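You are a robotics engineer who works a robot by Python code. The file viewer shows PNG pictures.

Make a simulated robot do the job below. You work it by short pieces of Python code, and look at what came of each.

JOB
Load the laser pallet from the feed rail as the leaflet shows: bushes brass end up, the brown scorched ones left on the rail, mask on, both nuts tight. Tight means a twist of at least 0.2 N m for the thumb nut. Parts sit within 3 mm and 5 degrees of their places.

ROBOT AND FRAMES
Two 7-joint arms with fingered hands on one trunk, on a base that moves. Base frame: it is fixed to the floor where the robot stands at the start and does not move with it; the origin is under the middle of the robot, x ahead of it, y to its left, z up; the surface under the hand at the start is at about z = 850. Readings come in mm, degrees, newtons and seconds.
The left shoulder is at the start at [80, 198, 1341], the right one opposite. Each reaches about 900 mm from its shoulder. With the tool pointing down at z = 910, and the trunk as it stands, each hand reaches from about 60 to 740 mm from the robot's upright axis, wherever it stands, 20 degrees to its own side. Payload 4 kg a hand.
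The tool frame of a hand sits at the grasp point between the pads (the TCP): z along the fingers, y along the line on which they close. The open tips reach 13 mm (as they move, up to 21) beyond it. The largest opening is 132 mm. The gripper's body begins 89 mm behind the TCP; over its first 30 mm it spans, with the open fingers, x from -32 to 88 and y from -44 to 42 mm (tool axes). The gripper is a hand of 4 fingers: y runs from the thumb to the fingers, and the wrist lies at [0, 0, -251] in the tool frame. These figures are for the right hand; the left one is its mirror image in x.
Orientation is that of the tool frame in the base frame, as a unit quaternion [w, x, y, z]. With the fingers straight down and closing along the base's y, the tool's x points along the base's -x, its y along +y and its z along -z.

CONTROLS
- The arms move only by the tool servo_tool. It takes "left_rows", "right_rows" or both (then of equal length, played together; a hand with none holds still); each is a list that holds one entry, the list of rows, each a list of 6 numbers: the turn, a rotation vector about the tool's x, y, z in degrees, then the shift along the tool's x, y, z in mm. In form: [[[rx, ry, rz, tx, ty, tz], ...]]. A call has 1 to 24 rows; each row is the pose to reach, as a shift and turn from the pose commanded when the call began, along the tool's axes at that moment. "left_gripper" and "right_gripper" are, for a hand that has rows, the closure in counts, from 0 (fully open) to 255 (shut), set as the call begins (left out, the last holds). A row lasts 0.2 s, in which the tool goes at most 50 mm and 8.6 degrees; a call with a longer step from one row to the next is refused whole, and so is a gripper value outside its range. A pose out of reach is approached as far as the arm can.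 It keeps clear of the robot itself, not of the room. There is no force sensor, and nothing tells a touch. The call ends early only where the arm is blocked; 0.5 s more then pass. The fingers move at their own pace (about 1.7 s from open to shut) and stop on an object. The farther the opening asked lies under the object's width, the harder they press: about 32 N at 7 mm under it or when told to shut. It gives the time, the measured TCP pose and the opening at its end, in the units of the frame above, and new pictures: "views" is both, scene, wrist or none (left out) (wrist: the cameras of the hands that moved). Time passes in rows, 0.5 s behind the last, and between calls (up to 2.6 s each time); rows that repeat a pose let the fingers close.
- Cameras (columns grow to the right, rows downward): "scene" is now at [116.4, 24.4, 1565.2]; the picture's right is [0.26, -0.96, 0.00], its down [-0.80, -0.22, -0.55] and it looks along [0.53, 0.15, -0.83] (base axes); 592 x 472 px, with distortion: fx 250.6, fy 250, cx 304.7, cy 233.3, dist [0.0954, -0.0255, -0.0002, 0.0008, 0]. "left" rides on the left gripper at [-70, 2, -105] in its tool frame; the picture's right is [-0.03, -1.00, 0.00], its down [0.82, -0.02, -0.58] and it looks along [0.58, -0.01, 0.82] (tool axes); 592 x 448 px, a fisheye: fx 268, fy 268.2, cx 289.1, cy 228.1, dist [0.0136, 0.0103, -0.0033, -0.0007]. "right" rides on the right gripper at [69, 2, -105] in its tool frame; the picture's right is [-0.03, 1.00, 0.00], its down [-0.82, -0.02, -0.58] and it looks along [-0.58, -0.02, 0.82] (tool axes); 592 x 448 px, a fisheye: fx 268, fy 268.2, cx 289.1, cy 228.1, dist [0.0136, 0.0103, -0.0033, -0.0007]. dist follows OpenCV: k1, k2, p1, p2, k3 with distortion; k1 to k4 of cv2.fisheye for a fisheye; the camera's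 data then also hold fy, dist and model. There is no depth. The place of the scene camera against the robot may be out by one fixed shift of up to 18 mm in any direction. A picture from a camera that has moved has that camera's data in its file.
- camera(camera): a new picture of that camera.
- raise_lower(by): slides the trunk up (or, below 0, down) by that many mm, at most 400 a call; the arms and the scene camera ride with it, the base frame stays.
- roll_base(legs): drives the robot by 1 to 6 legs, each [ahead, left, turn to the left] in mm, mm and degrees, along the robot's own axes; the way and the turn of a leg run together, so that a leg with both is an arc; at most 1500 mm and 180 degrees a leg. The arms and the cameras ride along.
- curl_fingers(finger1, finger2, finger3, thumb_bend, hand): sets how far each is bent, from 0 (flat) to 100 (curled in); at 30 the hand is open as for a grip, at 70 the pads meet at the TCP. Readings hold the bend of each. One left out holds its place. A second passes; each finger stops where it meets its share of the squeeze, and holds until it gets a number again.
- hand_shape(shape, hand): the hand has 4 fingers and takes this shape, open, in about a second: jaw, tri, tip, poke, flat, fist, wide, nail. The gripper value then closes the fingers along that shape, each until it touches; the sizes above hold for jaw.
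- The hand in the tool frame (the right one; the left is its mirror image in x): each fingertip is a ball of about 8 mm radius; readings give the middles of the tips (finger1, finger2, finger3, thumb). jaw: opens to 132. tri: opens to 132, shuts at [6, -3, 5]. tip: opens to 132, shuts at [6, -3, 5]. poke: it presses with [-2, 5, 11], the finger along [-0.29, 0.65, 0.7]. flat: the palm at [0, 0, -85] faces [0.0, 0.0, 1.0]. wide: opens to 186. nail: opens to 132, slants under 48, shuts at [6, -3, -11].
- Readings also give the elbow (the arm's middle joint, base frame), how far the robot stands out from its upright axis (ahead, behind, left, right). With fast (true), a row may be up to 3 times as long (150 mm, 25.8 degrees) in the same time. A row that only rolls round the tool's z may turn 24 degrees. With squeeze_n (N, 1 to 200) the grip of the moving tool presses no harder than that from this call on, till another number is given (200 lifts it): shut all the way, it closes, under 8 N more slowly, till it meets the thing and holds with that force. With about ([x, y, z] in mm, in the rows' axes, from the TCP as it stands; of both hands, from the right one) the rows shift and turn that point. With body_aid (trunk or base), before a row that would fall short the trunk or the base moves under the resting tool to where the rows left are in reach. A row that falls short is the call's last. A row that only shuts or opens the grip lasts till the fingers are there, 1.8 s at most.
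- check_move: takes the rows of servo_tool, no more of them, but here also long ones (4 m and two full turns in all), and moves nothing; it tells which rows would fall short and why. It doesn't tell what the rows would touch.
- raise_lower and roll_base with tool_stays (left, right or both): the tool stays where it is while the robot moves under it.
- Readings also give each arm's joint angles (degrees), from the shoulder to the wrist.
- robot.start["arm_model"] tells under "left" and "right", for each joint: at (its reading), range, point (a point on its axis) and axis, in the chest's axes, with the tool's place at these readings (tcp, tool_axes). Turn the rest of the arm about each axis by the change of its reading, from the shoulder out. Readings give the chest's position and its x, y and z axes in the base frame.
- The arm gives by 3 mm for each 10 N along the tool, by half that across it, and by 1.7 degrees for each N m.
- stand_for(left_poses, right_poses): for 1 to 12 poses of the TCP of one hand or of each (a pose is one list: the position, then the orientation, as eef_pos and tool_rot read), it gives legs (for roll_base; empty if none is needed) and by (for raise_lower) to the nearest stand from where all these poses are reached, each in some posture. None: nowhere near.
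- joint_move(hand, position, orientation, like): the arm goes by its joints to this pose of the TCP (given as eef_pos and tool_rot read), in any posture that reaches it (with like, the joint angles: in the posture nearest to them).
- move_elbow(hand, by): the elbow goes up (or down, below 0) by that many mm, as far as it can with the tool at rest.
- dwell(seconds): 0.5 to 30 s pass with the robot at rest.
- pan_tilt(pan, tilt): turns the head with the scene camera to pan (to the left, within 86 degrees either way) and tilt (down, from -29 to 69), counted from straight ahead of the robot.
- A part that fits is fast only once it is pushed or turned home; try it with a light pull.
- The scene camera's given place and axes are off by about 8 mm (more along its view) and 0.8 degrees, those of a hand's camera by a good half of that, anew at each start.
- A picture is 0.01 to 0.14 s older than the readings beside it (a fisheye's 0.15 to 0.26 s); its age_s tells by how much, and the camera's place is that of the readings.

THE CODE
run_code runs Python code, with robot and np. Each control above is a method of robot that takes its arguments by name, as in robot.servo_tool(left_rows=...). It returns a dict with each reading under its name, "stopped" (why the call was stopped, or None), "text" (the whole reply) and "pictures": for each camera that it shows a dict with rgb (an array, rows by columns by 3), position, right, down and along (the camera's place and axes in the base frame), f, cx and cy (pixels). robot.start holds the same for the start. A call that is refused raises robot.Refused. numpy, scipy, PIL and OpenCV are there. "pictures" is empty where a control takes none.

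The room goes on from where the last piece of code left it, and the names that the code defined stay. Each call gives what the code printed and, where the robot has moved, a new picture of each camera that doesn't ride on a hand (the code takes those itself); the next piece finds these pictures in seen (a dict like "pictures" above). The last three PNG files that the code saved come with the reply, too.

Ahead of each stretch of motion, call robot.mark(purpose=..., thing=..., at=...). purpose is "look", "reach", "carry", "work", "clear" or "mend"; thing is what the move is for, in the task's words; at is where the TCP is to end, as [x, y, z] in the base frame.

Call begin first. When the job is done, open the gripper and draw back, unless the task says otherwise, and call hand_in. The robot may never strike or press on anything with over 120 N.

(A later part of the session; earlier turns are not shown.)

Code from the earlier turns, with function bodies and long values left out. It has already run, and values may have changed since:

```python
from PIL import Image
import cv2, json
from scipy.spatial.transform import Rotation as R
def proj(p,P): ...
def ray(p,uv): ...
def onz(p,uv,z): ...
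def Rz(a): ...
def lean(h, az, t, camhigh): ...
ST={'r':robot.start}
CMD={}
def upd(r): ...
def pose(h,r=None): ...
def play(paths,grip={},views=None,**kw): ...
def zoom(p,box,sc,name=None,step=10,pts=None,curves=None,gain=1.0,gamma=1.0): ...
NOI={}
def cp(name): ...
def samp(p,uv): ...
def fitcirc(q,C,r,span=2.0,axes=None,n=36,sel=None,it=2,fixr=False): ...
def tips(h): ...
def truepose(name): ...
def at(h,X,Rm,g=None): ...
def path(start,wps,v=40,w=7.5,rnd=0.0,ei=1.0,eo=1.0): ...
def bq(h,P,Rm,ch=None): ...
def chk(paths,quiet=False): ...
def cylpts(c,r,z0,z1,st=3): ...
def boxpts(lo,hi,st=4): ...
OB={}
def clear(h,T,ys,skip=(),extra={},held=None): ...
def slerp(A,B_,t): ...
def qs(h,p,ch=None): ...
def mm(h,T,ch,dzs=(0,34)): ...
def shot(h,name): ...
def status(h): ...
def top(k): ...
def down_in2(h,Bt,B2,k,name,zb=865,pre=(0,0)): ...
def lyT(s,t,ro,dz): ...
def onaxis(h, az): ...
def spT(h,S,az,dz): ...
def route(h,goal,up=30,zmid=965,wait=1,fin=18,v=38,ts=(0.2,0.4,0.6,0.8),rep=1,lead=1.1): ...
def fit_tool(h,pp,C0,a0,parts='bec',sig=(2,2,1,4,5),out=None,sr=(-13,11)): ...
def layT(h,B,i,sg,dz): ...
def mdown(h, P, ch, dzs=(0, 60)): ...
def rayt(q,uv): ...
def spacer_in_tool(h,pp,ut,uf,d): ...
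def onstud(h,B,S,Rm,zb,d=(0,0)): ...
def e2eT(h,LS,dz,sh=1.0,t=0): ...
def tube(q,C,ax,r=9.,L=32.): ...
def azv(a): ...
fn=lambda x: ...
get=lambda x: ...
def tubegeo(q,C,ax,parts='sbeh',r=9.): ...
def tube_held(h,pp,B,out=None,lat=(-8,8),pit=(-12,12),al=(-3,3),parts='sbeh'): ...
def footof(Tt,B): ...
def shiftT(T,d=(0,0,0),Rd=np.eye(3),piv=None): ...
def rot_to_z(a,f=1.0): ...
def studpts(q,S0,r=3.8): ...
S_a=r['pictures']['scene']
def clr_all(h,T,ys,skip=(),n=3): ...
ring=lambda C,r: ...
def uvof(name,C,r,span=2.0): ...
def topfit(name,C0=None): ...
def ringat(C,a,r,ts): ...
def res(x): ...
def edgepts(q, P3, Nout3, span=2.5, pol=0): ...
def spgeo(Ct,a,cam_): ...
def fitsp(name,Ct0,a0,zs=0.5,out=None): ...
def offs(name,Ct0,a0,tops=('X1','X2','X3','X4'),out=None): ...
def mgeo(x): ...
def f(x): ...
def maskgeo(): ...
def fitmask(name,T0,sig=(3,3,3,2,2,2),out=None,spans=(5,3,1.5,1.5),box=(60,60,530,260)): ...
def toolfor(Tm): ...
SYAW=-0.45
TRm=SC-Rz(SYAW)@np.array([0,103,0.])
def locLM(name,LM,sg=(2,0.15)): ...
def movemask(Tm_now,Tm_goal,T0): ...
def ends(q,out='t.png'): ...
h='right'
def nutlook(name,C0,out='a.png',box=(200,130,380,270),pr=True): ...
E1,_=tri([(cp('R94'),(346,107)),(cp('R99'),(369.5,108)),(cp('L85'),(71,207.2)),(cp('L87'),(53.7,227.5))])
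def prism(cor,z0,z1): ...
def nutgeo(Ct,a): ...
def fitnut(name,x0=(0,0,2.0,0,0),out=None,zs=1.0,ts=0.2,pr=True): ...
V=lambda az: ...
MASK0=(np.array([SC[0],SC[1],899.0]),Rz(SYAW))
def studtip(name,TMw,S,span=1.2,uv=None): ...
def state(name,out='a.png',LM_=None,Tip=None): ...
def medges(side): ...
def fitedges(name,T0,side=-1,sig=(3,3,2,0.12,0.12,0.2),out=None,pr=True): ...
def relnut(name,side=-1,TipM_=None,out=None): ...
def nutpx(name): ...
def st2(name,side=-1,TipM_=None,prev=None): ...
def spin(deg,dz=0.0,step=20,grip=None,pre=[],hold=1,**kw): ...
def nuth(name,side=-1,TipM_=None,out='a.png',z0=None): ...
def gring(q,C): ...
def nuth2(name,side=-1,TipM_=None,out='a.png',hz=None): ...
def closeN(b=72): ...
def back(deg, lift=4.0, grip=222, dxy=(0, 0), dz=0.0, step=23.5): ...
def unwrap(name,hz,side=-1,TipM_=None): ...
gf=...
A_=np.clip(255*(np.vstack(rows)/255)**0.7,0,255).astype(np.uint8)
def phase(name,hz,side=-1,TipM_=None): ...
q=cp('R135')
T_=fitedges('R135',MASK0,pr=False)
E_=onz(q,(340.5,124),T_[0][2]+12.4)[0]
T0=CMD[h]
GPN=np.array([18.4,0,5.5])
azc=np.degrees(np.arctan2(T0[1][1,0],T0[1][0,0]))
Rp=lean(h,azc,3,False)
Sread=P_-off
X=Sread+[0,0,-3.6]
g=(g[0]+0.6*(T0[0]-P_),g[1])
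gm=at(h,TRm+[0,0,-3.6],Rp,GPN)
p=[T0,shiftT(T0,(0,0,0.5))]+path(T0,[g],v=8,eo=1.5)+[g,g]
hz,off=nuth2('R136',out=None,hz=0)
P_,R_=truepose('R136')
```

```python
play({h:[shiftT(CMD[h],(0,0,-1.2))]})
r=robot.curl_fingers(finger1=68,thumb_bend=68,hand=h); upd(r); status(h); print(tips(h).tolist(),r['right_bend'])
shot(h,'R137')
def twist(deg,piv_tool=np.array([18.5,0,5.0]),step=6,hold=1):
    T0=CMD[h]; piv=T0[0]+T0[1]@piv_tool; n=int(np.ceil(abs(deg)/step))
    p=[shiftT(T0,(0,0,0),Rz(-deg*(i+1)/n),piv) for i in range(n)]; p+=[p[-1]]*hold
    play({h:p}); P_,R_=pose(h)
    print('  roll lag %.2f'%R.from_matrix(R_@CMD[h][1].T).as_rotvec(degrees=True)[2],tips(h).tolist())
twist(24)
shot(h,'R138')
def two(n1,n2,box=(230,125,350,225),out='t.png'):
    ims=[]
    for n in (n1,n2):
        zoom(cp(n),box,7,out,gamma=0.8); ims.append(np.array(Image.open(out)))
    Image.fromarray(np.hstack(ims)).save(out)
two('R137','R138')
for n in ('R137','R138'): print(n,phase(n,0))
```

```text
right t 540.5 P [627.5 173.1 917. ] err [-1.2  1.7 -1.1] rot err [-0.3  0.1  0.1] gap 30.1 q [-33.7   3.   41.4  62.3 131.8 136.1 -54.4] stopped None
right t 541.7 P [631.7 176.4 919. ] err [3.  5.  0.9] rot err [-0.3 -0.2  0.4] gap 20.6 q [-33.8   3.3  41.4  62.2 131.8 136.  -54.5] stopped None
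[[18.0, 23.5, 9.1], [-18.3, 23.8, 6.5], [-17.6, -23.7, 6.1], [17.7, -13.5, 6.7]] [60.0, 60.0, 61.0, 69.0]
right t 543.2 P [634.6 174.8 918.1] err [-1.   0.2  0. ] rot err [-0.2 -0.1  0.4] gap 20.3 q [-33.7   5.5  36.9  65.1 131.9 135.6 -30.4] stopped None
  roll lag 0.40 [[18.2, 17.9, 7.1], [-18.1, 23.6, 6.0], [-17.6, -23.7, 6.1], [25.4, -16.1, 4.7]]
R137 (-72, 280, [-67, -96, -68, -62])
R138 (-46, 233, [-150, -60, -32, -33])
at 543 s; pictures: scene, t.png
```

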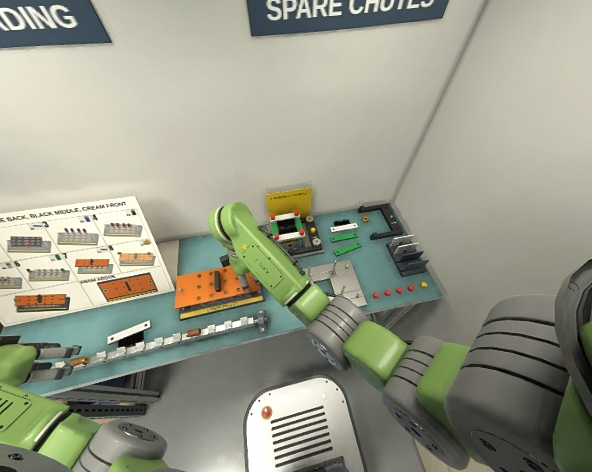

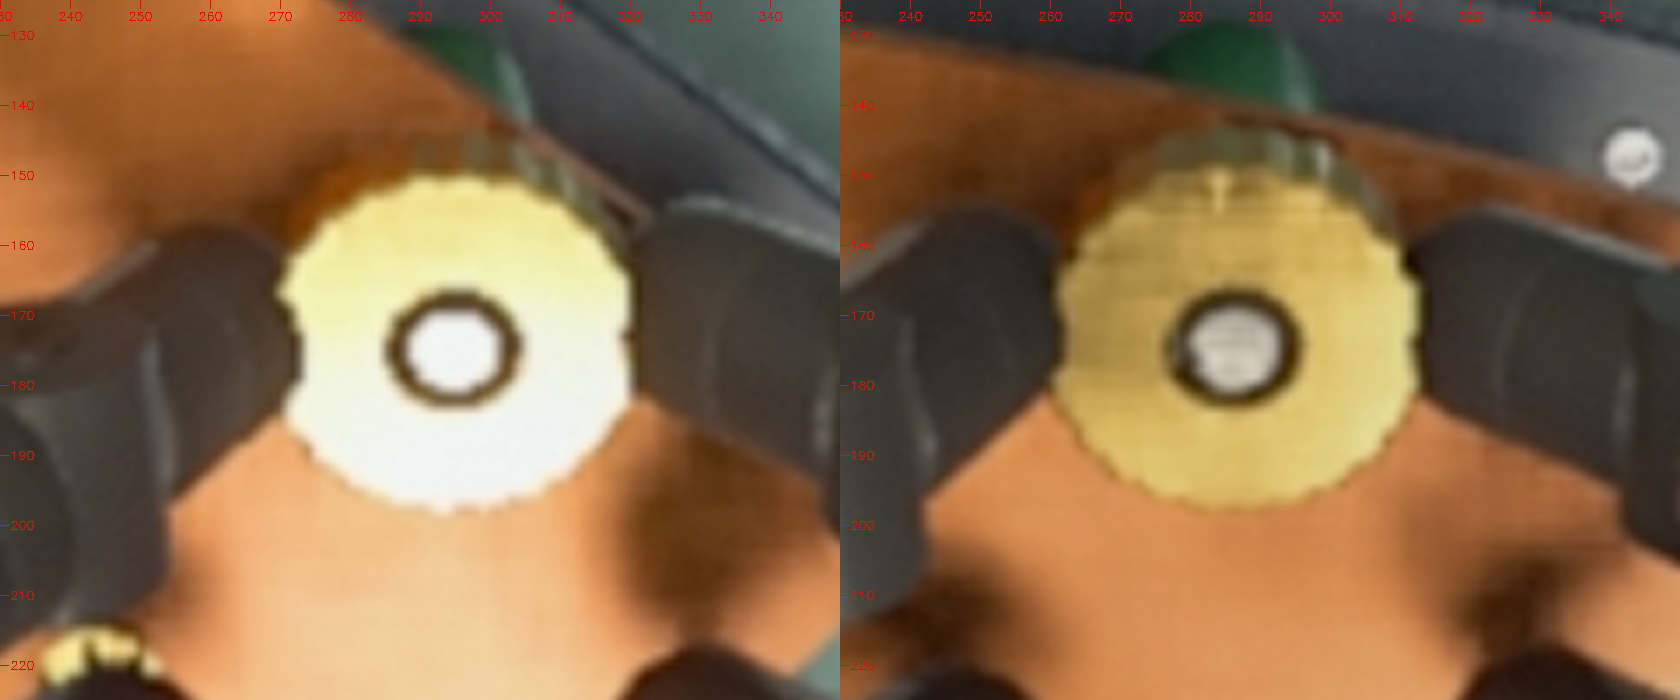

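```python
seq=['R138']
for i in range(3):
    twist(5,step=5,hold=1); n='R139%s'%'abc'[i]; shot(h,n); seq.append(n); print(n,phase(n,0))
two('R139a','R139c')
```

```text
right t 544.1 P [638.9 172.6 917.8] err [ 1.8 -2.3 -0.3] rot err [-0.5 -0.3  0.4] gap 20.4 q [-33.6   5.7  36.2  65.9 131.5 135.5 -25.6] stopped None
  roll lag 0.43 [[18.2, 19.8, 8.5], [-18.1, 23.6, 6.0], [-17.6, -23.7, 6.1], [11.8, -15.5, 7.0]]
R139a (-81, 68, [-156, 16, -50, -137])
right t 545.0 P [641.5 173.8 918.8] err [ 2.8 -1.3  0.7] rot err [-0.5 -0.   0.7] gap 18.3 q [-33.5   6.2  35.6  66.3 131.4 135.6 -20.9] stopped None
  roll lag 0.65 [[18.1, 20.6, 8.3], [-18.1, 23.6, 6.0], [-17.6, -23.7, 6.1], [23.7, -10.3, 5.4]]
R139b (27, 87, [115, -48, 3, 39])
right t 545.9 P [639.7 172.2 918.3] err [-0.6 -2.9  0.2] rot err [-0.5 -0.2  0.3] gap 18.9 q [-33.5   6.3  34.7  67.2 131.3 135.5 -15.5] stopped None
  roll lag 0.29 [[17.8, 18.5, 7.8], [-18.1, 23.6, 6.0], [-17.6, -23.7, 6.1], [22.1, -15.4, 6.0]]
R139c (40, 15, [-139, -3, 17, 145])
at 546 s; pictures: scene, t.png
```

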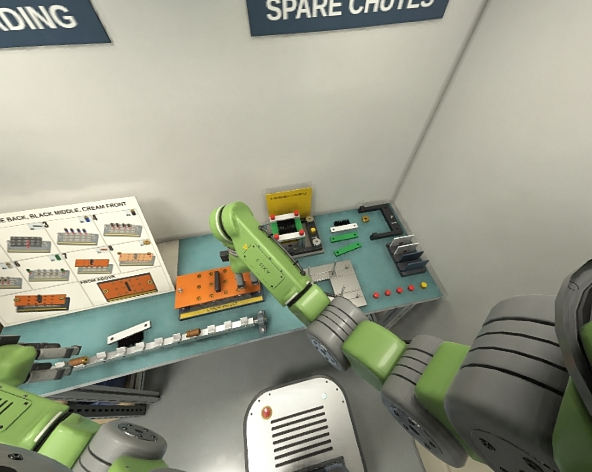

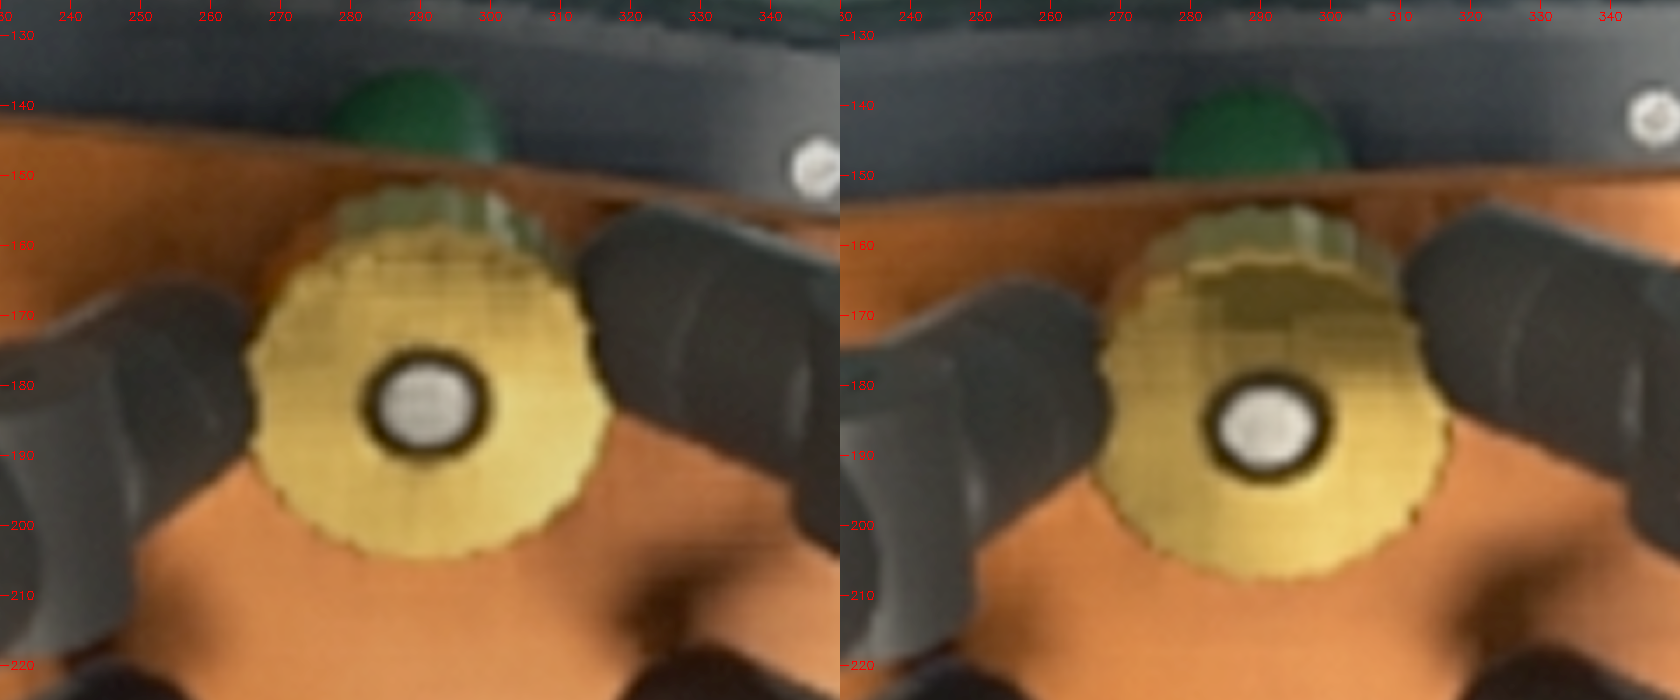

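```python
def findtip(q,box=(265,160,315,225)):
    g=q['rgb'].astype(float); lum=g.mean(2); best=None
    a=np.linspace(0,6.283,24,endpoint=False)
    for v in np.arange(box[1],box[3],1.):
        for u in np.arange(box[0],box[2],1.):
            r1=samp(q,np.c_[u+3.5*np.cos(a),v+3*np.sin(a)]).astype(float)[:,2].mean(); r2=samp(q,np.c_[u+8*np.cos(a),v+7.1*np.sin(a)]).astype(float).mean(1)
            r3=samp(q,np.c_[u+11.5*np.cos(a),v+10.3*np.sin(a)]).astype(float).mean(1)
            s=r1-2*r2.mean()+r3.mean()-r2.std()
            if best is None or s>best[0]: best=(s,u,v)
    return np.array(best[1:])
def phase2(name,ztip=915.0,show=None):
    NOI[name]=np.zeros(6); q=cp(name); uv=findtip(q); C=onz(q,uv,ztip)[0]
    c=fitcirc(q,C,4.75,span=0.7,it=3,fixr=True); C=c[0]
    c2=fitcirc(q,C,13.05,span=0.9,it=3,n=72); rr=c2[1]; C=c2[0]
    ang_=np.radians(np.arange(0,360,0.5)); a=ang_+np.radians(SYAW); rs=rr+np.arange(-2,2.4,0.1)
    im=np.stack([samp(q,proj(q,C+r*np.c_[np.cos(a),np.sin(a),0*a])) for r in rs]).astype(float)
    ins=gf(im[rs<rr-0.9].mean(0),6,axis=0,mode='wrap'); outs=gf(im[rs>rr+1].mean(0),6,axis=0,mode='wrap'); dv=ins-outs; nv=np.linalg.norm(dv,axis=1)
    b=im[np.abs(rs-rr)<0.55].mean(0); p_=((gf(b,2,axis=0,mode='wrap')-gf(b,14,axis=0,mode='wrap'))*dv).sum(1)/(nv**2+400)
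    e=p_*np.exp(-1j*24*ang_); z=e.sum()
    if show is not None: show.append(im); show.append(np.zeros((3,720,3)))
    return int(np.degrees(np.angle(z))),round(abs(z),1),[(int(np.degrees(np.angle(e[i*90:(i+1)*90].sum()))),round(abs(e[i*90:(i+1)*90].sum()),1)) for i in range(8)],uv.tolist(),round(rr,2)
sh=[]
for n in ('R129','R130','R133','R135','R136','R137','R138','R139a','R139b','R139c'): print(n,phase2(n,show=sh))
A_=np.clip(np.vstack(sh),0,255).astype(np.uint8); Image.fromarray(A_).resize((1800,int(A_.shape[0]*2.5)),Image.BICUBIC).save('a.png')
```

```text
R129 (-146, 40.6, [(-164, 5.9), (-125, 5.9), (-158, 6.4), (-144, 6.4), (-144, 3.9), (-147, 3.6), (-138, 3.9), (-144, 5.4)], [288.0, 207.0], 12.4)
R130 (-93, 31.8, [(-125, 4.4), (-88, 5.4), (-133, 7.7), (-50, 5.0), (-121, 1.4), (-87, 2.9), (-42, 4.6), (-91, 6.3)], [287.0, 209.0], 12.47)
R133 (-70, 26.9, [(-73, 6.6), (-52, 5.4), (-83, 3.9), (-91, 0.9), (-81, 3.6), (-53, 2.7), (-100, 3.2), (-30, 2.3)], [291.0, 210.0], 12.85)
R135 (-79, 31.7, [(-89, 5.1), (-134, 3.7), (-59, 2.8), (-85, 2.4), (-44, 4.3), (-81, 4.1), (-82, 6.4), (-66, 5.6)], [293.0, 209.0], 12.91)
R136 (-73, 37.8, [(-92, 8.9), (-93, 2.4), (-67, 3.6), (-66, 3.6), (-45, 4.7), (-73, 6.7), (-68, 4.2), (-68, 5.0)], [286.0, 176.0], 12.87)
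R137 (-78, 25.7, [(-44, 1.9), (-79, 2.3), (-93, 4.7), (-79, 3.2), (-81, 2.7), (-60, 2.5), (-77, 4.7), (-86, 4.3)], [295.0, 175.0], 12.81)
R138 (-62, 33.8, [(63, 0.9), (-99, 6.8), (-46, 2.6), (-34, 4.6), (-54, 3.4), (-63, 6.9), (-55, 7.1), (-66, 5.1)], [286.0, 175.0], 12.76)
R139a (-98, 19.5, [(-164, 2.9), (-162, 5.1), (-44, 4.2), (-29, 4.3), (-96, 3.0), (-58, 2.8), (-89, 4.2), (-141, 3.8)], [291.0, 183.0], 12.92)
R139b (-73, 20.3, [(-96, 2.2), (-89, 1.2), (-38, 4.3), (-42, 3.4), (-54, 2.8), (-138, 5.3), (-67, 5.5), (-23, 0.3)], [293.0, 180.0], 12.68)
Traceback (most recent call last):
  File "code281", line 23, in <module>
    for n in ('R129','R130','R133','R135','R136','R137','R138','R139a','R139b','R139c'): print(n,phase2(n,show=sh))
                                                                                                 ~~~~~~^^^^^^^^^^^
  File "code281", line 12, in phase2
    NOI[name]=np.zeros(6); q=cp(name); uv=findtip(q); C=onz(q,uv,ztip)[0]
                                          ~~~~~~~^^^
  File "code281", line 6, in findtip
    r1=samp(q,np.c_[u+3.5*np.cos(a),v+3*np.sin(a)]).astype(float)[:,2].mean(); r2=samp(q,np.c_[u+8*np.cos(a),v+7.1*np.sin(a)]).astype(float).mean(1)
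       ~~~~^^^^^^^^^^^^^^^^^^^^^^^^^^^^^^^^^^^^^^^^
  File "code18", line 4, in samp
    uv=np.asarray(uv); return np.stack([map_coordinates(p['rgb'][...,c].astype(float),[uv[...,1],uv[...,0]],order=3,mode='nearest') for c in range(3)],-1)
                                        ~~~~~~~~~~~~~~~^^^^^^^^^^^^^^^^^^^^^^^^^^^^^^^^^^^^^^^^^^^^^^^^^^^^^^^^^^^^^^^^^^^^^^^^^^^^
<run_path>.BrokenOff: this piece has run for an hour
at 546 s; pictures: none, as the robot has not moved
```

```python
import time
from scipy.ndimage import spline_filter,map_coordinates
_SC={}
def samp(p,uv):
    k=id(p['rgb'])
    if k not in _SC or _SC[k][0] is not p['rgb']:
        if len(_SC)>12: _SC.clear()
        _SC[k]=(p['rgb'],[spline_filter(p['rgb'][...,c].astype(float),order=3,mode='nearest') for c in range(3)])
    uv=np.asarray(uv,float); co=[np.atleast_1d(uv[...,1]),np.atleast_1d(uv[...,0])]
    return np.stack([map_coordinates(f_,co,order=3,mode='nearest',prefilter=False) for f_ in _SC[k][1]],-1)
def findtip(q,box=(262,160,318,250)):
    g=q['rgb'].astype(np.float32); lum=g.mean(2)
    yy,xx=np.mgrid[-14:15,-14:15]; rr=np.hypot(xx,yy/0.89)
    k1=(rr<4.5).astype(np.float32); k2=((rr>7)&(rr<9)).astype(np.float32); k3=((rr>10.5)&(rr<13)).astype(np.float32)
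    F=lambda im,k:cv2.filter2D(im,-1,k/k.sum())
    m2=F(lum,k2); sd=np.sqrt(np.maximum(F(lum**2,k2)-m2**2,0))
    s=F(g[...,2].copy(),k1)-2*m2+F(lum,k3)-sd
    s=s[box[1]:box[3],box[0]:box[2]]; v,u=np.unravel_index(np.argmax(s),s.shape)
    return np.array([u+box[0],v+box[1]],float)
t0=time.time(); print(phase2('R139c'),phase2('R136'),time.time()-t0)
ch=np.array(ST['r']['chest position'],float)
GPB=np.array([-18.0,0,5.5])
for azc in (170,160,150,140,120,100,90):
    T=at(h,TRm+[0,0,-3.8],lean(h,azc+180,3,True),GPB)
    print(azc,clr_all(h,T,(24,24,24,24),skip=('tR',),n=3),bq(h,T[0],T[1],ch).round(0).tolist(),T[1][:,0].round(2))
```

```text
(-76, 34.3, [(26, 2.8), (-119, 3.0), (-95, 3.4), (-73, 10.0), (-99, 4.9), (-73, 4.4), (-71, 7.3), (-67, 3.4)], [291.0, 186.0], 12.7) (-73, 37.8, [(-92, 8.9), (-93, 2.4), (-67, 3.6), (-66, 3.6), (-45, 4.7), (-73, 6.7), (-68, 4.2), (-68, 5.0)], [286.0, 176.0], 12.87) 0.6575486660003662
170 [(3.4, 'mask', 'f22'), (4.4, 'extr', 'f32'), (12.8, 'sp2', 'f32')] [-33.0, -2.0, 53.0, 52.0, 133.0, 133.0, 84.0] [-1.   0.2  0.1]
160 [(3.5, 'mask', 'f22'), (8.6, 'extr', 'f32'), (11.7, 'Z1', 'f12')] [-33.0, -2.0, 53.0, 52.0, 134.0, 133.0, 95.0] [-0.9  0.3  0.1]
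150 [(3.5, 'mask', 'f22'), (12.5, 'Z1', 'f12'), (12.8, 'sp2', 'f32')] [-33.0, -2.0, 53.0, 52.0, 135.0, 132.0, 105.0] [-0.9  0.5  0.1]
140 [(3.5, 'mask', 'f22'), (10.7, 'Y1', 'f12'), (12.8, 'sp2', 'f32')] [-33.0, -1.0, 52.0, 52.0, 135.0, 131.0, 116.0] [-0.8  0.6  0.1]
120 [(3.4, 'mask', 'f32'), (9.7, 'Y1', 'f12'), (12.9, 'sp2', 'f32')] [-33.0, 3.0, 42.0, 61.0, 133.0, 134.0, 134.0] [-0.5  0.9  0.1]
100 [(3.4, 'mask', 'f32'), (12.6, 'Y1', 'f12'), (12.6, 'Z1', 'th2')] [-33.0, 9.0, 28.0, 72.0, 130.0, 138.0, 151.0] [-0.2  1.   0.1]
90 [(3.4, 'mask', 'f32'), (11.7, 'Z1', 'th2'), (11.9, 'X1', 'f12')] [-33.0, 19.0, 8.0, 85.0, 126.0, 143.0, 158.0] [0.  1.  0.1]
at 546 s; pictures: none, as the robot has not moved
```

```python
T0=CMD[h]
Sread=np.array([638.7,158.0,915.6]); biasR=np.array([1.6,-1.0,1.0])     # command minus reading near this stud
Tg=at(h,Sread+biasR+[0,0,-4.0],lean(h,155+180,3,True),GPB)
az0=np.degrees(np.arctan2(T0[1][1,0],T0[1][0,0]))%360; roll=az0-155; print(az0,roll,Tg[0])
Tu=shiftT(T0,(0,0,19))
p=[T0,T0,shiftT(T0,(0,0,7)),shiftT(T0,(0,0,16)),Tu]
n=6; w=np.array([0.6,1,1,1,1,0.6]); 
for t in np.cumsum(w)/w.sum(): p.append((Tu[0],Tu[1]@Rz(roll*t)))
p+=path(p[-1],[(Tg[0]+[0,0,18],Tg[1]),(Tg[0]+[0,0,8],Tg[1]),Tg],v=11,w=4,eo=1.5,rnd=0.3)+[Tg,Tg]
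print(len(p),[clear(h,shiftT(T,(-1.6,1,-2.8)),(24,)*4,skip=('tR',))[:2] for T in p])
play({h:p},grip={h:194},squeeze_n=22); print(tips(h).tolist())
def tipin(name,ztip=None,side=-1):
    shot(h,name); q=cp(name); P_,R_=truepose(name); uv=findtip(q,(250,150,330,262))
    try:
        T=fitedges(name,MASK0,side,pr=True); zt=T[0][2]+14.6 if ztip is None else ztip
    except Exception as e: print(e); zt=ztip
    C=fitcirc(q,onz(q,uv,zt)[0],4.75,span=0.8,it=3,fixr=True)[0]
    print(name,'px',uv,'tip',C.round(2).tolist(),'in tool',(R_.T@(C-P_)).round(2).tolist()); return C
tipin('R140'); print(phase2('R140')[:2]); zoom(cp('R140'),(200,140,380,280),6,'a.png',gamma=0.8)
```

```text
268.0 113.0 [624.3 164.5 919. ]
18 [(2.4, 'mask'), (2.4, 'mask'), (9.3, 'mask'), (18.3, 'mask'), (21.3, 'mask'), (21.0, 'mask'), (20.8, 'mask'), (20.6, 'mask'), (20.8, 'mask'), (20.8, 'mask'), (20.7, 'mask'), (20.2, 'extr'), (17.8, 'extr'), (13.7, 'mask'), (4.7, 'mask'), (3.2, 'mask'), (3.2, 'mask'), (3.2, 'mask')]
right t 549.9 P [622.3 165.3 917. ] err [-2.   0.8 -2. ] rot err [-0.2 -0.   0.3] gap 32.0 q [-33.7  11.8  20.6  79.  121.9 148.6  88.1] stopped None
[[18.4, 24.0, 6.2], [-17.5, 23.6, 4.8], [-17.6, -23.7, 6.1], [18.6, -23.9, 5.8]]
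R140 x [-0.12, 0.44, 1.71, -0.02, -0.04, -0.01] n 46 43 29 med 0.19
R140 px [290. 236.] tip [637.27, 158.6, 915.27] in tool [-16.85, 0.72, 0.88]
(-76, 21.2)
at 550 s; pictures: scene, a.png
```

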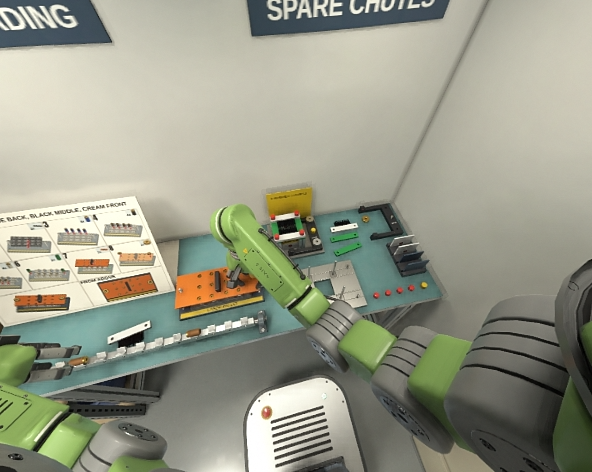

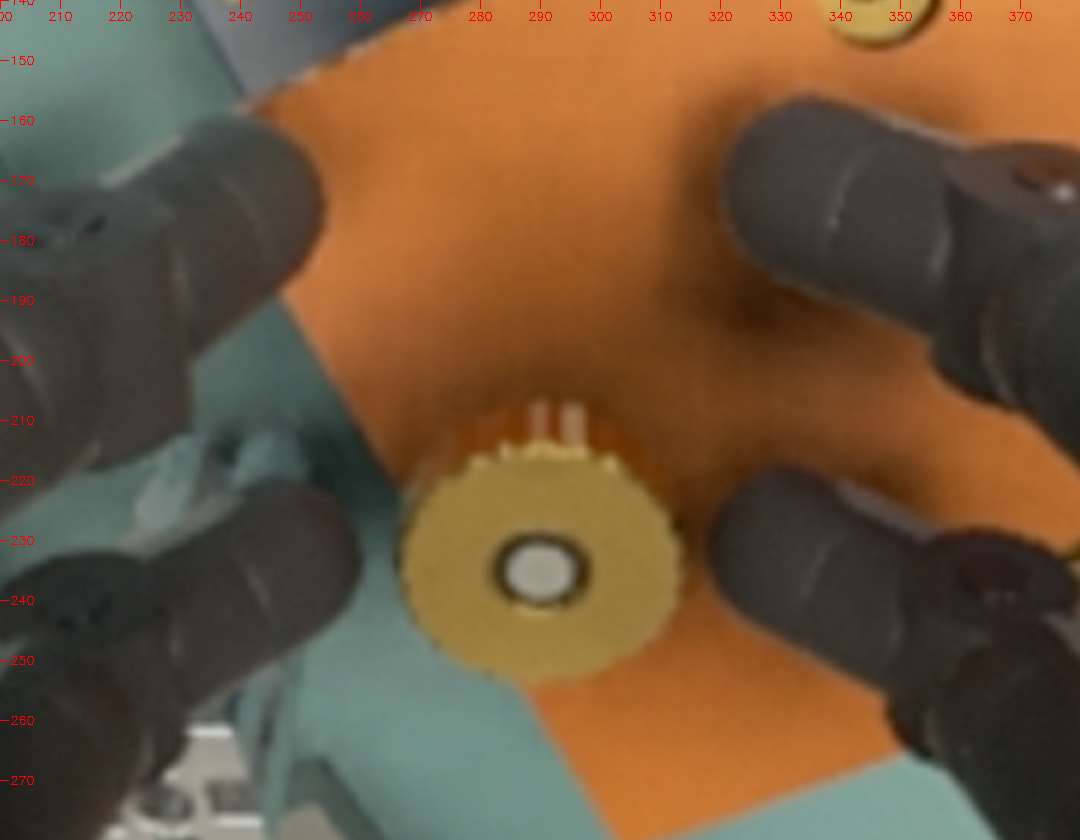

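```python
r=robot.curl_fingers(finger2=68,finger3=68,hand=h); upd(r); status(h); print(tips(h).tolist(),r['right_bend'])
def lag():
    P_,R_=pose(h); return R.from_matrix(R_@CMD[h][1].T).as_rotvec(degrees=True)[2]
print('baseline lag %.2f'%lag()); shot(h,'R141'); print(phase2('R141')[:2],findtip(cp('R141')))
for i in range(3):
    twist(7,piv_tool=np.array([-17.6,0.3,5.0]),step=3.5,hold=1); n='R142%s'%'abc'[i]; shot(h,n); print(n,phase2(n)[:2],findtip(cp(n)))
two('R141','R142c',box=(230,185,350,285))
```

```text
right t 550.8 P [621.9 166.5 918.5] err [-2.4  2.  -0.5] rot err [-0.2 -0.1  0.2] gap 33.5 q [-33.7  11.7  20.7  79.  121.8 148.7  88. ] stopped None
[[18.4, 24.0, 6.2], [-17.7, 19.3, 7.8], [-17.6, -18.0, 7.2], [18.6, -23.9, 5.8]] [60.0, 63.0, 63.0, 60.0]
baseline lag 0.16
(-67, 18.9) [289. 236.]
right t 551.5 P [621.4 166.6 917.8] err [-3.8  0.2 -1.2] rot err [-0.4 -0.1  0.7] gap 33.5 q [-33.8  12.6  19.3  79.7 122.  148.4  94.9] stopped None
  roll lag 0.68 [[18.4, 24.0, 6.2], [-17.7, 19.3, 7.8], [-17.6, -18.0, 7.2], [18.6, -23.9, 5.8]]
R142a (-4, 17.7) [289. 234.]
right t 552.3 P [624.8 168.3 917.5] err [-1.6  0.2 -1.5] rot err [-0.3 -0.5  0.6] gap 33.5 q [-33.6  13.3  17.8  80.8 122.7 147.7 102.4] stopped None
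  roll lag 0.57 [[18.4, 24.0, 6.2], [-17.7, 19.3, 7.8], [-17.6, -18.0, 7.2], [18.6, -23.9, 5.8]]
R142b (-49, 21.1) [290. 233.]
right t 553.1 P [626.9 168.6 917.5] err [-0.9 -1.1 -1.5] rot err [-0.6 -0.1  0.3] gap 33.5 q [-33.7  14.2  16.5  81.2 122.8 147.5 109.9] stopped None
  roll lag 0.32 [[18.4, 24.0, 6.2], [-17.7, 19.3, 7.8], [-17.6, -18.0, 7.2], [18.6, -23.9, 5.8]]
R142c (-46, 10.7) [290. 230.]
at 553 s; pictures: scene, t.png
```

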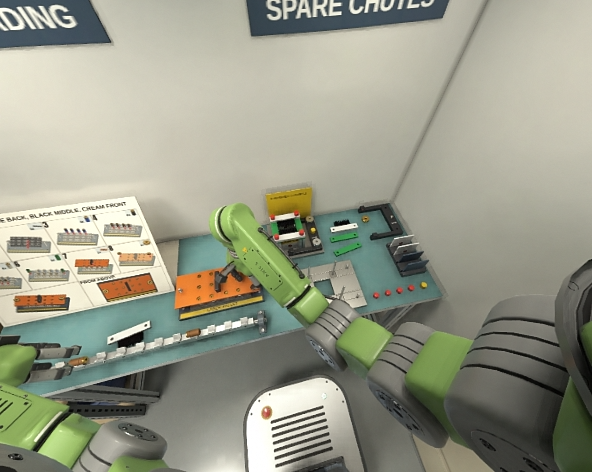

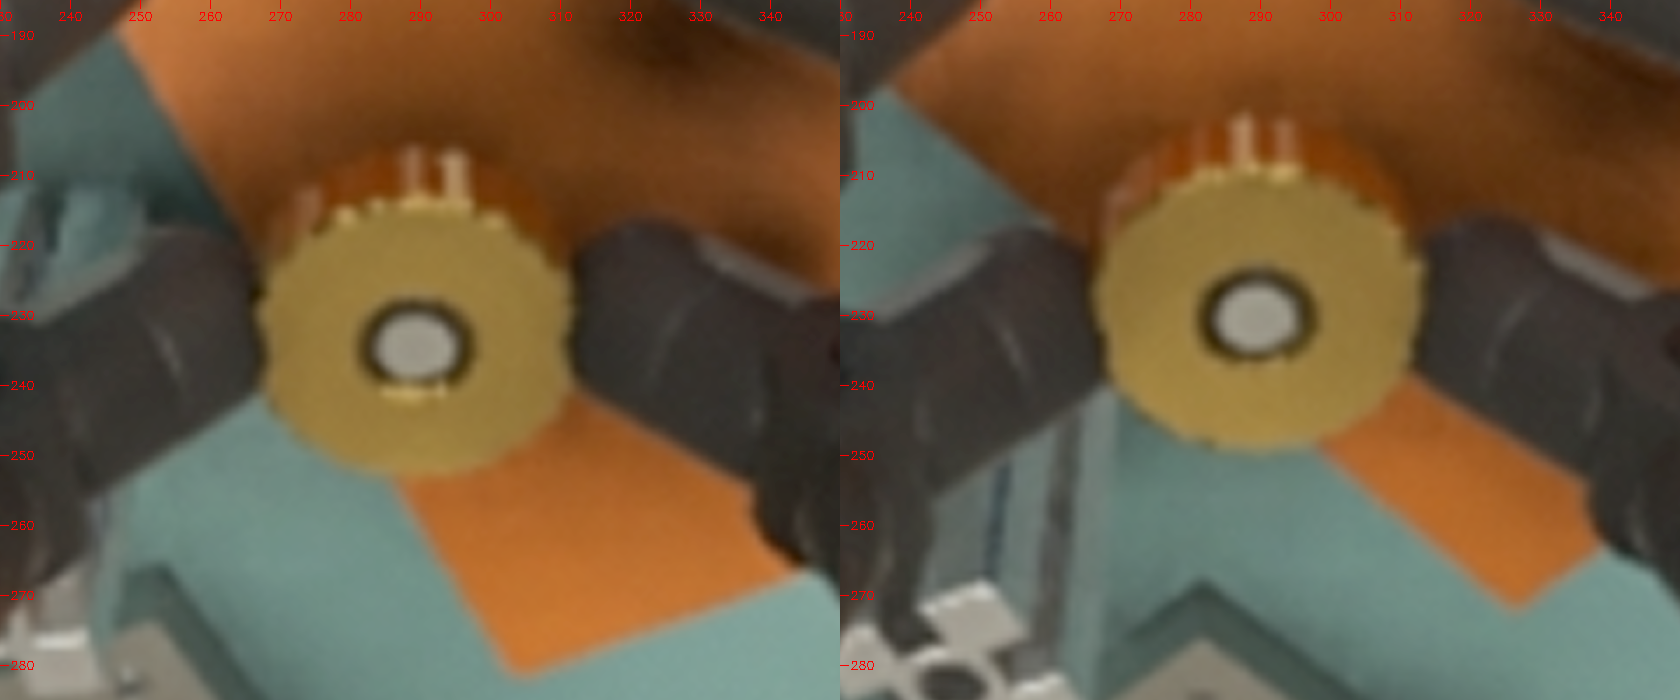

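```python
T0=CMD[h]; g=shiftT(T0,T0[1]@np.array([1.2,0,0]))
play({h:[g,g]},squeeze_n=32); print(tips(h).tolist(),'lag %.2f'%lag())
for i in range(2):
    twist(7,piv_tool=np.array([-17.0,0.3,5.0]),step=3.5,hold=0); n='R143%s'%'abc'[i]; shot(h,n); print(n,phase2(n)[:2],findtip(cp(n)))
two('R143a','R143b',box=(230,185,350,285))
```

```text
right t 553.5 P [626.9 168.7 917.5] err [-0.1 -1.8 -1.6] rot err [-0.7 -0.2  0.4] gap 33.5 q [-33.8  14.1  16.5  81.3 122.7 147.5 110. ] stopped None
[[18.4, 24.0, 6.2], [-17.7, 19.3, 7.8], [-17.6, -18.0, 7.2], [18.6, -23.9, 5.8]] lag 0.36
right t 554.3 P [627.4 172.  918.5] err [-1.1  0.1 -0.6] rot err [-0.4  0.   0.5] gap 33.5 q [-33.8  14.8  15.2  82.1 123.4 147.  117.4] stopped None
  roll lag 0.54 [[18.4, 24.0, 6.2], [-17.7, 19.3, 7.8], [-17.1, -18.4, 8.5], [18.6, -23.9, 5.8]]
R143a (-11, 22.4) [290. 231.]
right t 554.9 P [628.1 173.1 916.8] err [-2.1  0.1 -2.3] rot err [-0.3 -0.5  0.4] gap 33.5 q [-33.9  15.2  13.9  83.2 124.2 146.  125.3] stopped None
  roll lag 0.40 [[18.4, 24.0, 6.2], [-17.7, 19.3, 7.8], [-17.9, -18.0, 7.3], [18.6, -23.9, 5.8]]
R143b (13, 28.9) [290. 234.]
at 555 s; pictures: scene, t.png
```

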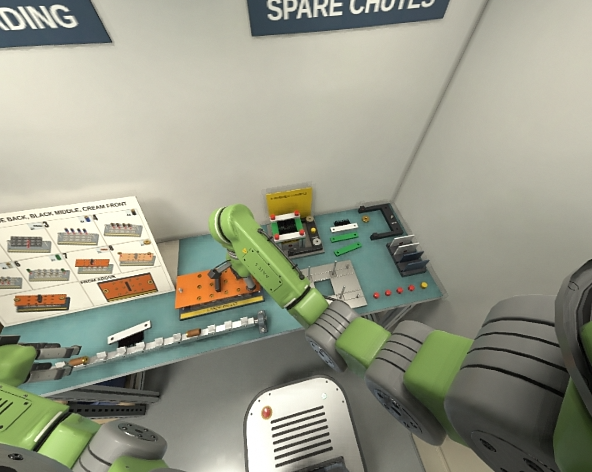

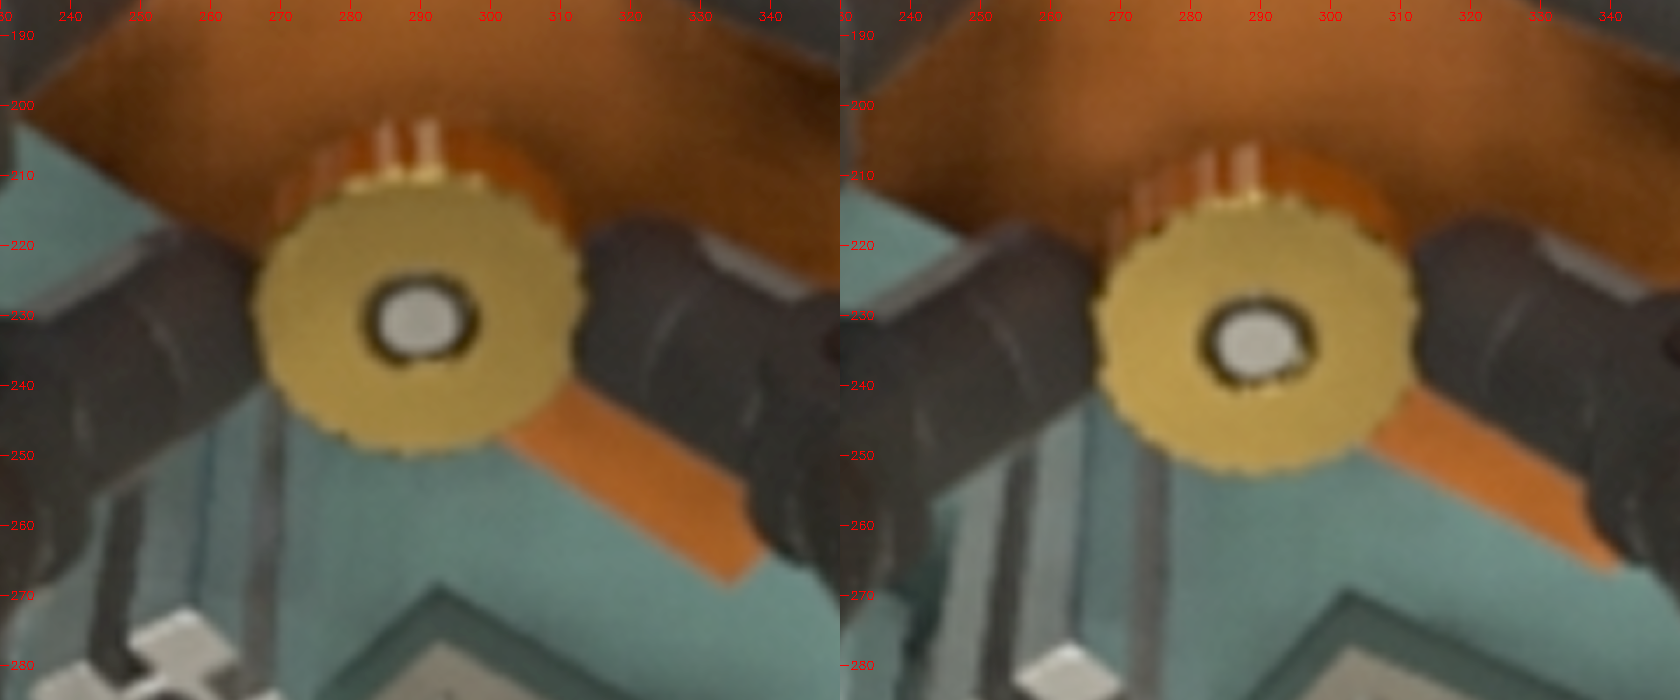

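```python
r=robot.curl_fingers(finger2=70,finger3=70,hand=h); upd(r); status(h); print(tips(h).tolist(),r['right_bend'],'lag %.2f'%lag())
shot(h,'R144'); print(phase2('R144')[:2],findtip(cp('R144')))
for i in range(2):
    twist(7,piv_tool=np.array([-17.3,0.3,5.0]),step=3.5,hold=0); n='R145%s'%'abc'[i]; shot(h,n); print(n,phase2(n)[:2],findtip(cp(n)))
two('R144','R145b',box=(230,185,350,285))
```

```text
right t 555.8 P [627.6 173.8 918.5] err [-2.6  0.8 -0.6] rot err [-0.3 -0.5  0.4] gap 33.5 q [-33.9  15.2  13.9  83.3 124.2 146.1 125.2] stopped None
[[18.4, 24.0, 6.2], [-17.7, 19.3, 7.8], [-17.8, -16.9, 7.7], [18.6, -23.9, 5.8]] [60.0, 62.0, 63.0, 60.0] lag 0.40
(-64, 20.3) [290. 234.]
right t 556.6 P [630.1 174.7 918.9] err [-2.   0.7 -0.2] rot err [-0.5 -0.2  0.8] gap 33.5 q [-33.9  16.1  12.8  83.4 124.5 145.6 132.2] stopped None
  roll lag 0.83 [[18.4, 24.0, 6.2], [-17.5, 18.4, 8.7], [-18.5, -17.7, 7.9], [18.6, -23.9, 5.8]]
R145a (-30, 22.1) [290. 235.]
right t 557.3 P [632.9 175.  917.8] err [-1.1  0.3 -1.3] rot err [ 0.1 -0.2  0.4] gap 33.5 q [-33.7  16.6  11.7  84.2 125.3 145.  139.9] stopped None
  roll lag 0.42 [[18.4, 24.0, 6.2], [-17.5, 18.4, 8.7], [-18.5, -17.7, 7.9], [18.6, -23.9, 5.8]]
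R145b (7, 24.8) [289. 235.]
at 557 s; pictures: scene, t.png
```

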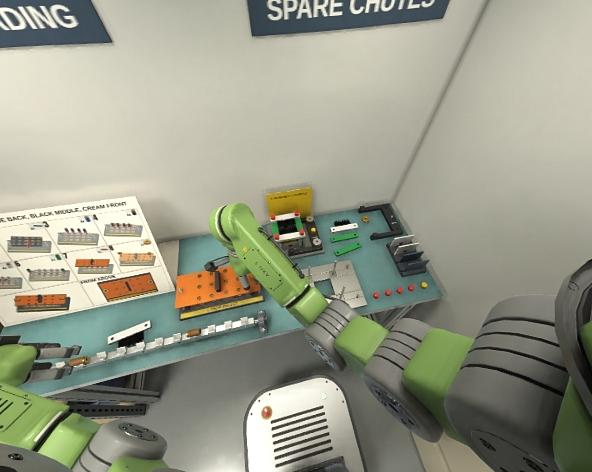

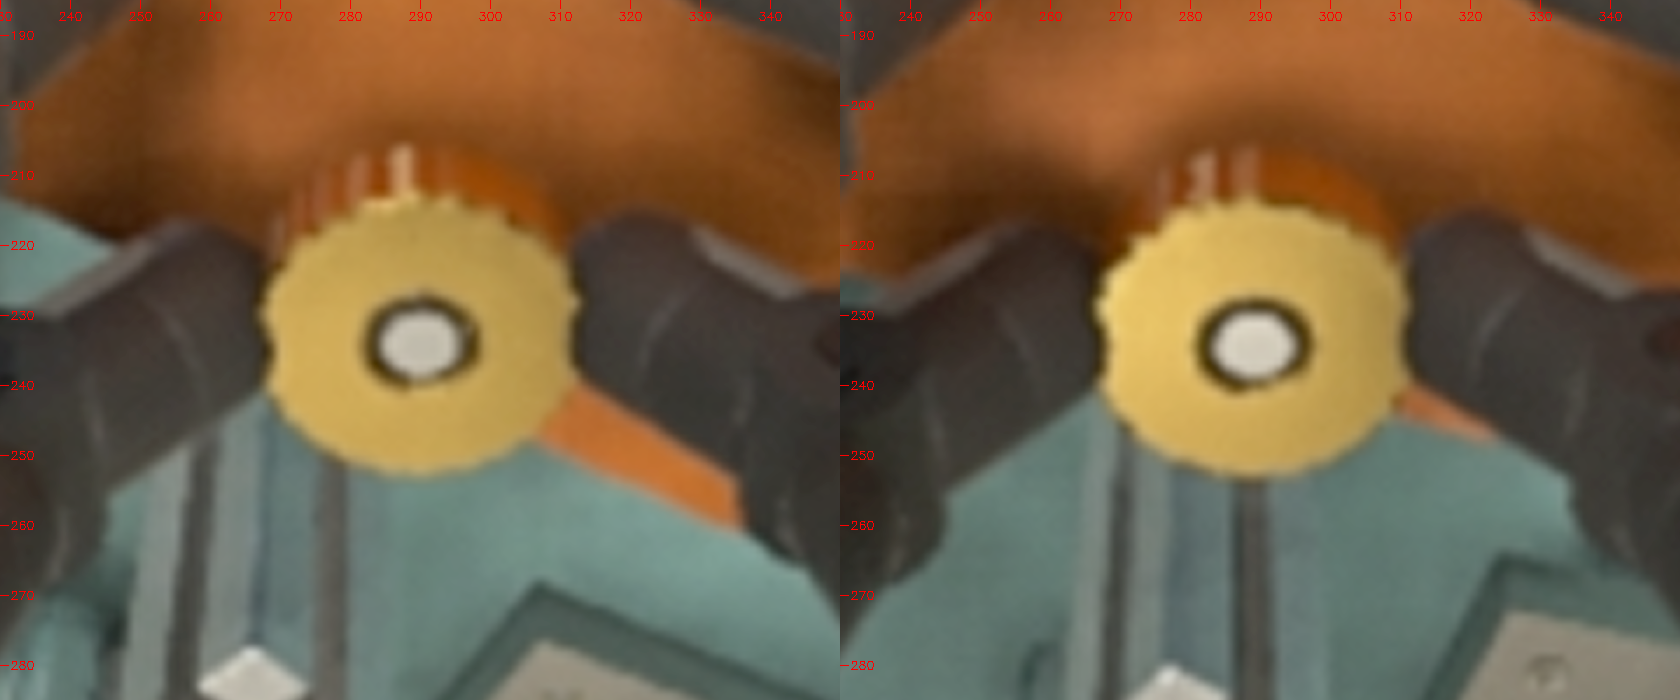

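```python
ims=[]
for n,box in (('R80',(80,0,160,60)),('R116',(505,285,585,345)),('R101',(0,60,80,120))):
    zoom(cp(n),box,7,'t.png',gamma=0.8); ims.append(np.array(Image.open('t.png')))
Image.fromarray(np.hstack(ims)).save('a.png')
zoom(cp('L88'),(10,330,110,440),7,'b.png',gamma=2.0)
zoom(S_a,(370,150,450,240),9,'t.png',gamma=1.0)
```

```text
at 557 s; pictures: a.png, b.png, t.png
```

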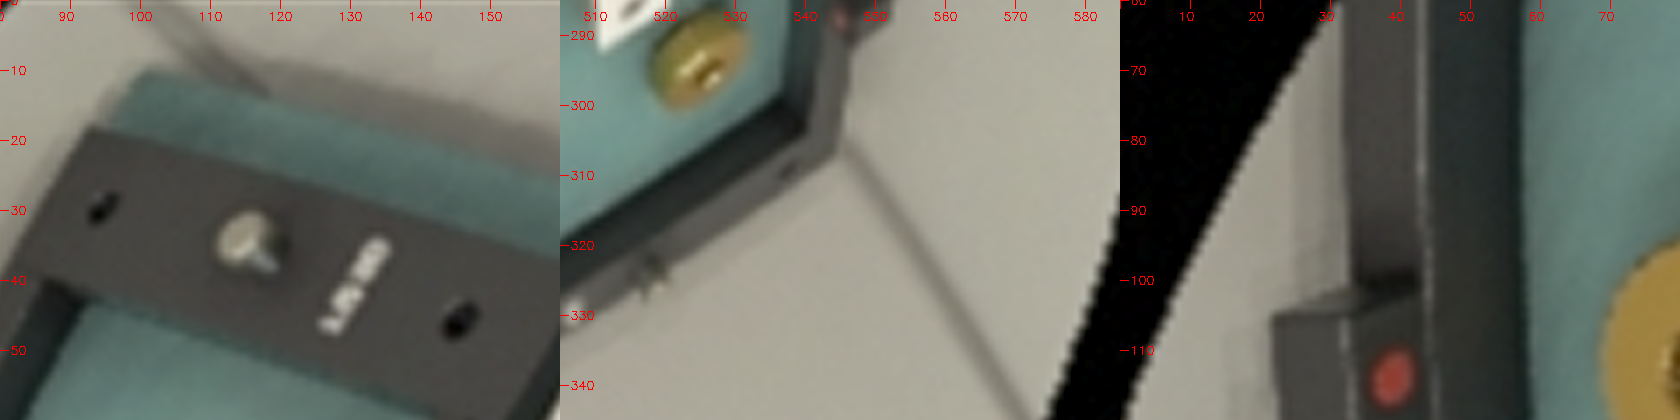

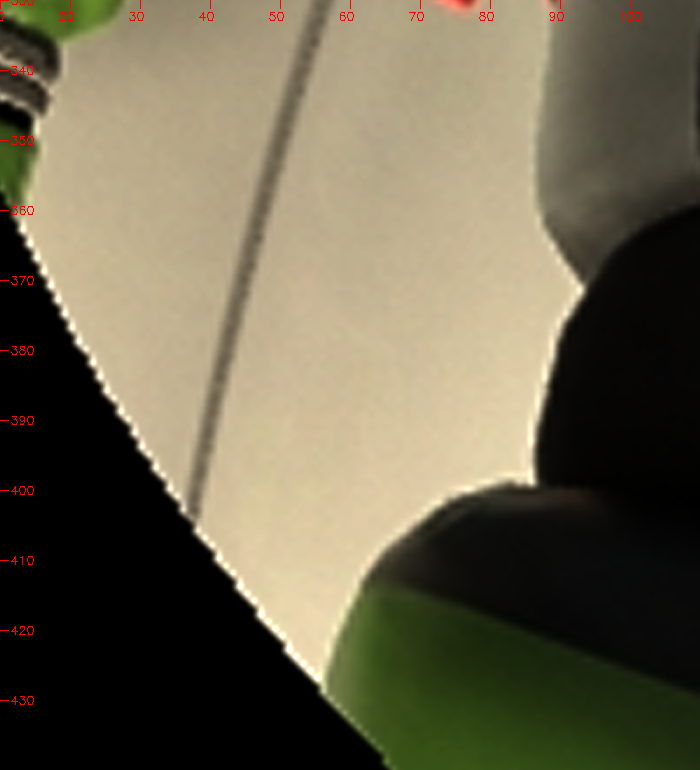

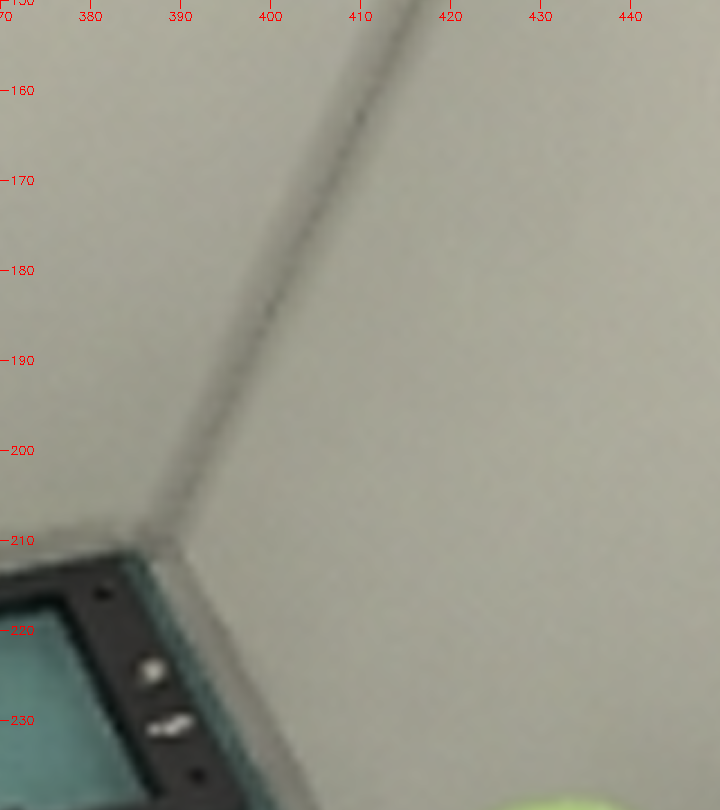

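```python
L_=[]
for n,us in (('R80',((103,1),(109,6.5),(116,12))),('R116',((548,309),(559,325),(570,343))),('L88',((55.5,331),(46,365),(38,402)))):
    q=cp(n)
    for u in us:
        d=np.ravel(ray(q,u))[-3:]; d=d[:2]/np.linalg.norm(d[:2]); L_.append((n,q['position'][:2],d)); print(n,q['position'].round(0),np.degrees(np.arctan2(d[1],d[0])).round(2))
for use in (('R80','R116'),('R80','L88')):
    A=[];b=[]
    for n,p_,d in L_:
        if n in use: nn=np.array([-d[1],d[0]]); A.append(nn); b.append(nn@p_)
    print(use,np.linalg.lstsq(np.array(A),np.array(b),rcond=None)[0].round(1))
NB=np.array([796.2,-269.0,861.5])
for t in (0,2,3):
    T=(np.array([NB[0],NB[1],863.5]),lean(h,180,t,False)); print(t,clr_all(h,T,(18,)*4,n=5),mm(h,T,ch,(0,40)),bq(h,T[0],T[1],ch).round(0))
```

```text
R80 [ 501. -298. 1142.] -17.32
R80 [ 501. -298. 1142.] -17.25
R80 [ 501. -298. 1142.] -17.34
R116 [ 662.  193. 1051.] -71.79
R116 [ 662.  193. 1051.] -71.71
R116 [ 662.  193. 1051.] -71.72
L88 [ 424.  600. 1058.] -66.76
L88 [ 424.  600. 1058.] -66.69
L88 [ 424.  600. 1058.] -66.61
('R80', 'R116') [ 860.2 -409.3]
('R80', 'L88') [ 859.4 -409.1]
0 [(-19.2, 'wall', 'wr1'), (1.8, 'table', 'th2'), (4.7, 'brush2', 'f12'), (8.7, 'brk', 'f32'), (27.6, 'bars', 'f11')] 16 [ 19.  49.  -3.  39. 148. 103.  39.]
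2 [(-10.5, 'wall', 'wr1'), (1.2, 'table', 'th2'), (4.2, 'brush2', 'f12'), (8.6, 'brk', 'f32'), (27.0, 'bars', 'f11')] 14 [ 19.  40.  12.  33. 150. 100.  40.]
3 [(-6.1, 'wall', 'wr1'), (0.9, 'table', 'th2'), (4.0, 'brush2', 'f12'), (8.6, 'brk', 'f32'), (26.7, 'bars', 'f11')] 15 [ 19.  42.   3.  43. 149. 103.  39.]
at 557 s; pictures: none, as the robot has not moved
```

```python
OB['wall']=boxpts((874,-390,849),(875,830,1400),6)   # wall at 860; the 75 mm wrist ball is 17 mm larger than the real wrist
OB['nutA']=cylpts(TRm[:2],13.3,903,912,3)
T0=CMD[h]; RB=lean(h,180,2,False)
HB=(np.array([NB[0],NB[1],898.]),RB)
wp=[(T0[0]+[0,0,24],T0[1]),(np.array([618.,130,975]),slerp(T0[1],RB,0.15)),(np.array([612.,0,992]),slerp(T0[1],RB,0.45)),(np.array([635.,-135,985]),slerp(T0[1],RB,0.75)),(np.array([730.,-235,950]),RB),(HB[0]+[-6,3,14],RB),HB]
p=[T0,T0]+path(T0,wp,v=44,w=8.2,rnd=1.0,ei=1.2,eo=2.0)+[HB,HB]
print(len(p),[clear(h,T,(24,)*4,skip=('tR',))[:2] for T in p]); chk({h:p}); qs(h,p,ch); print(OB['sample'].min(0),OB['sample'].max(0))
```

```text
20 [(2.6, 'nutA'), (2.6, 'nutA'), (12.3, 'nutA'), (35.5, 'nutA'), (34.6, 'sample'), (37.7, 'sample'), (39.3, 'rods'), (45.3, 'sample'), (41.6, 'rods'), (36.0, 'sample'), (31.5, 'sample'), (40.4, 'sample'), (59.3, 'sample'), (63.4, 'rack'), (61.2, 'rack'), (28.0, 'wall'), (12.8, 'wall'), (11.6, 'wall'), (11.6, 'wall'), (11.6, 'wall')]
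20 rows: every row is in reach
margins [25, 25, 25, 24, 19, 17, 15, 12, 12, 14, 18, 19, 26, 31, 31, 25, 20, 20, 20, 20] q5 [130, 129, 122, 122, 128, 138, 143] q7 [144, 135, 94, 55, 31, 29, 34]
[695. -85. 849.] [850.  95. 965.]
at 557 s; pictures: scene
```

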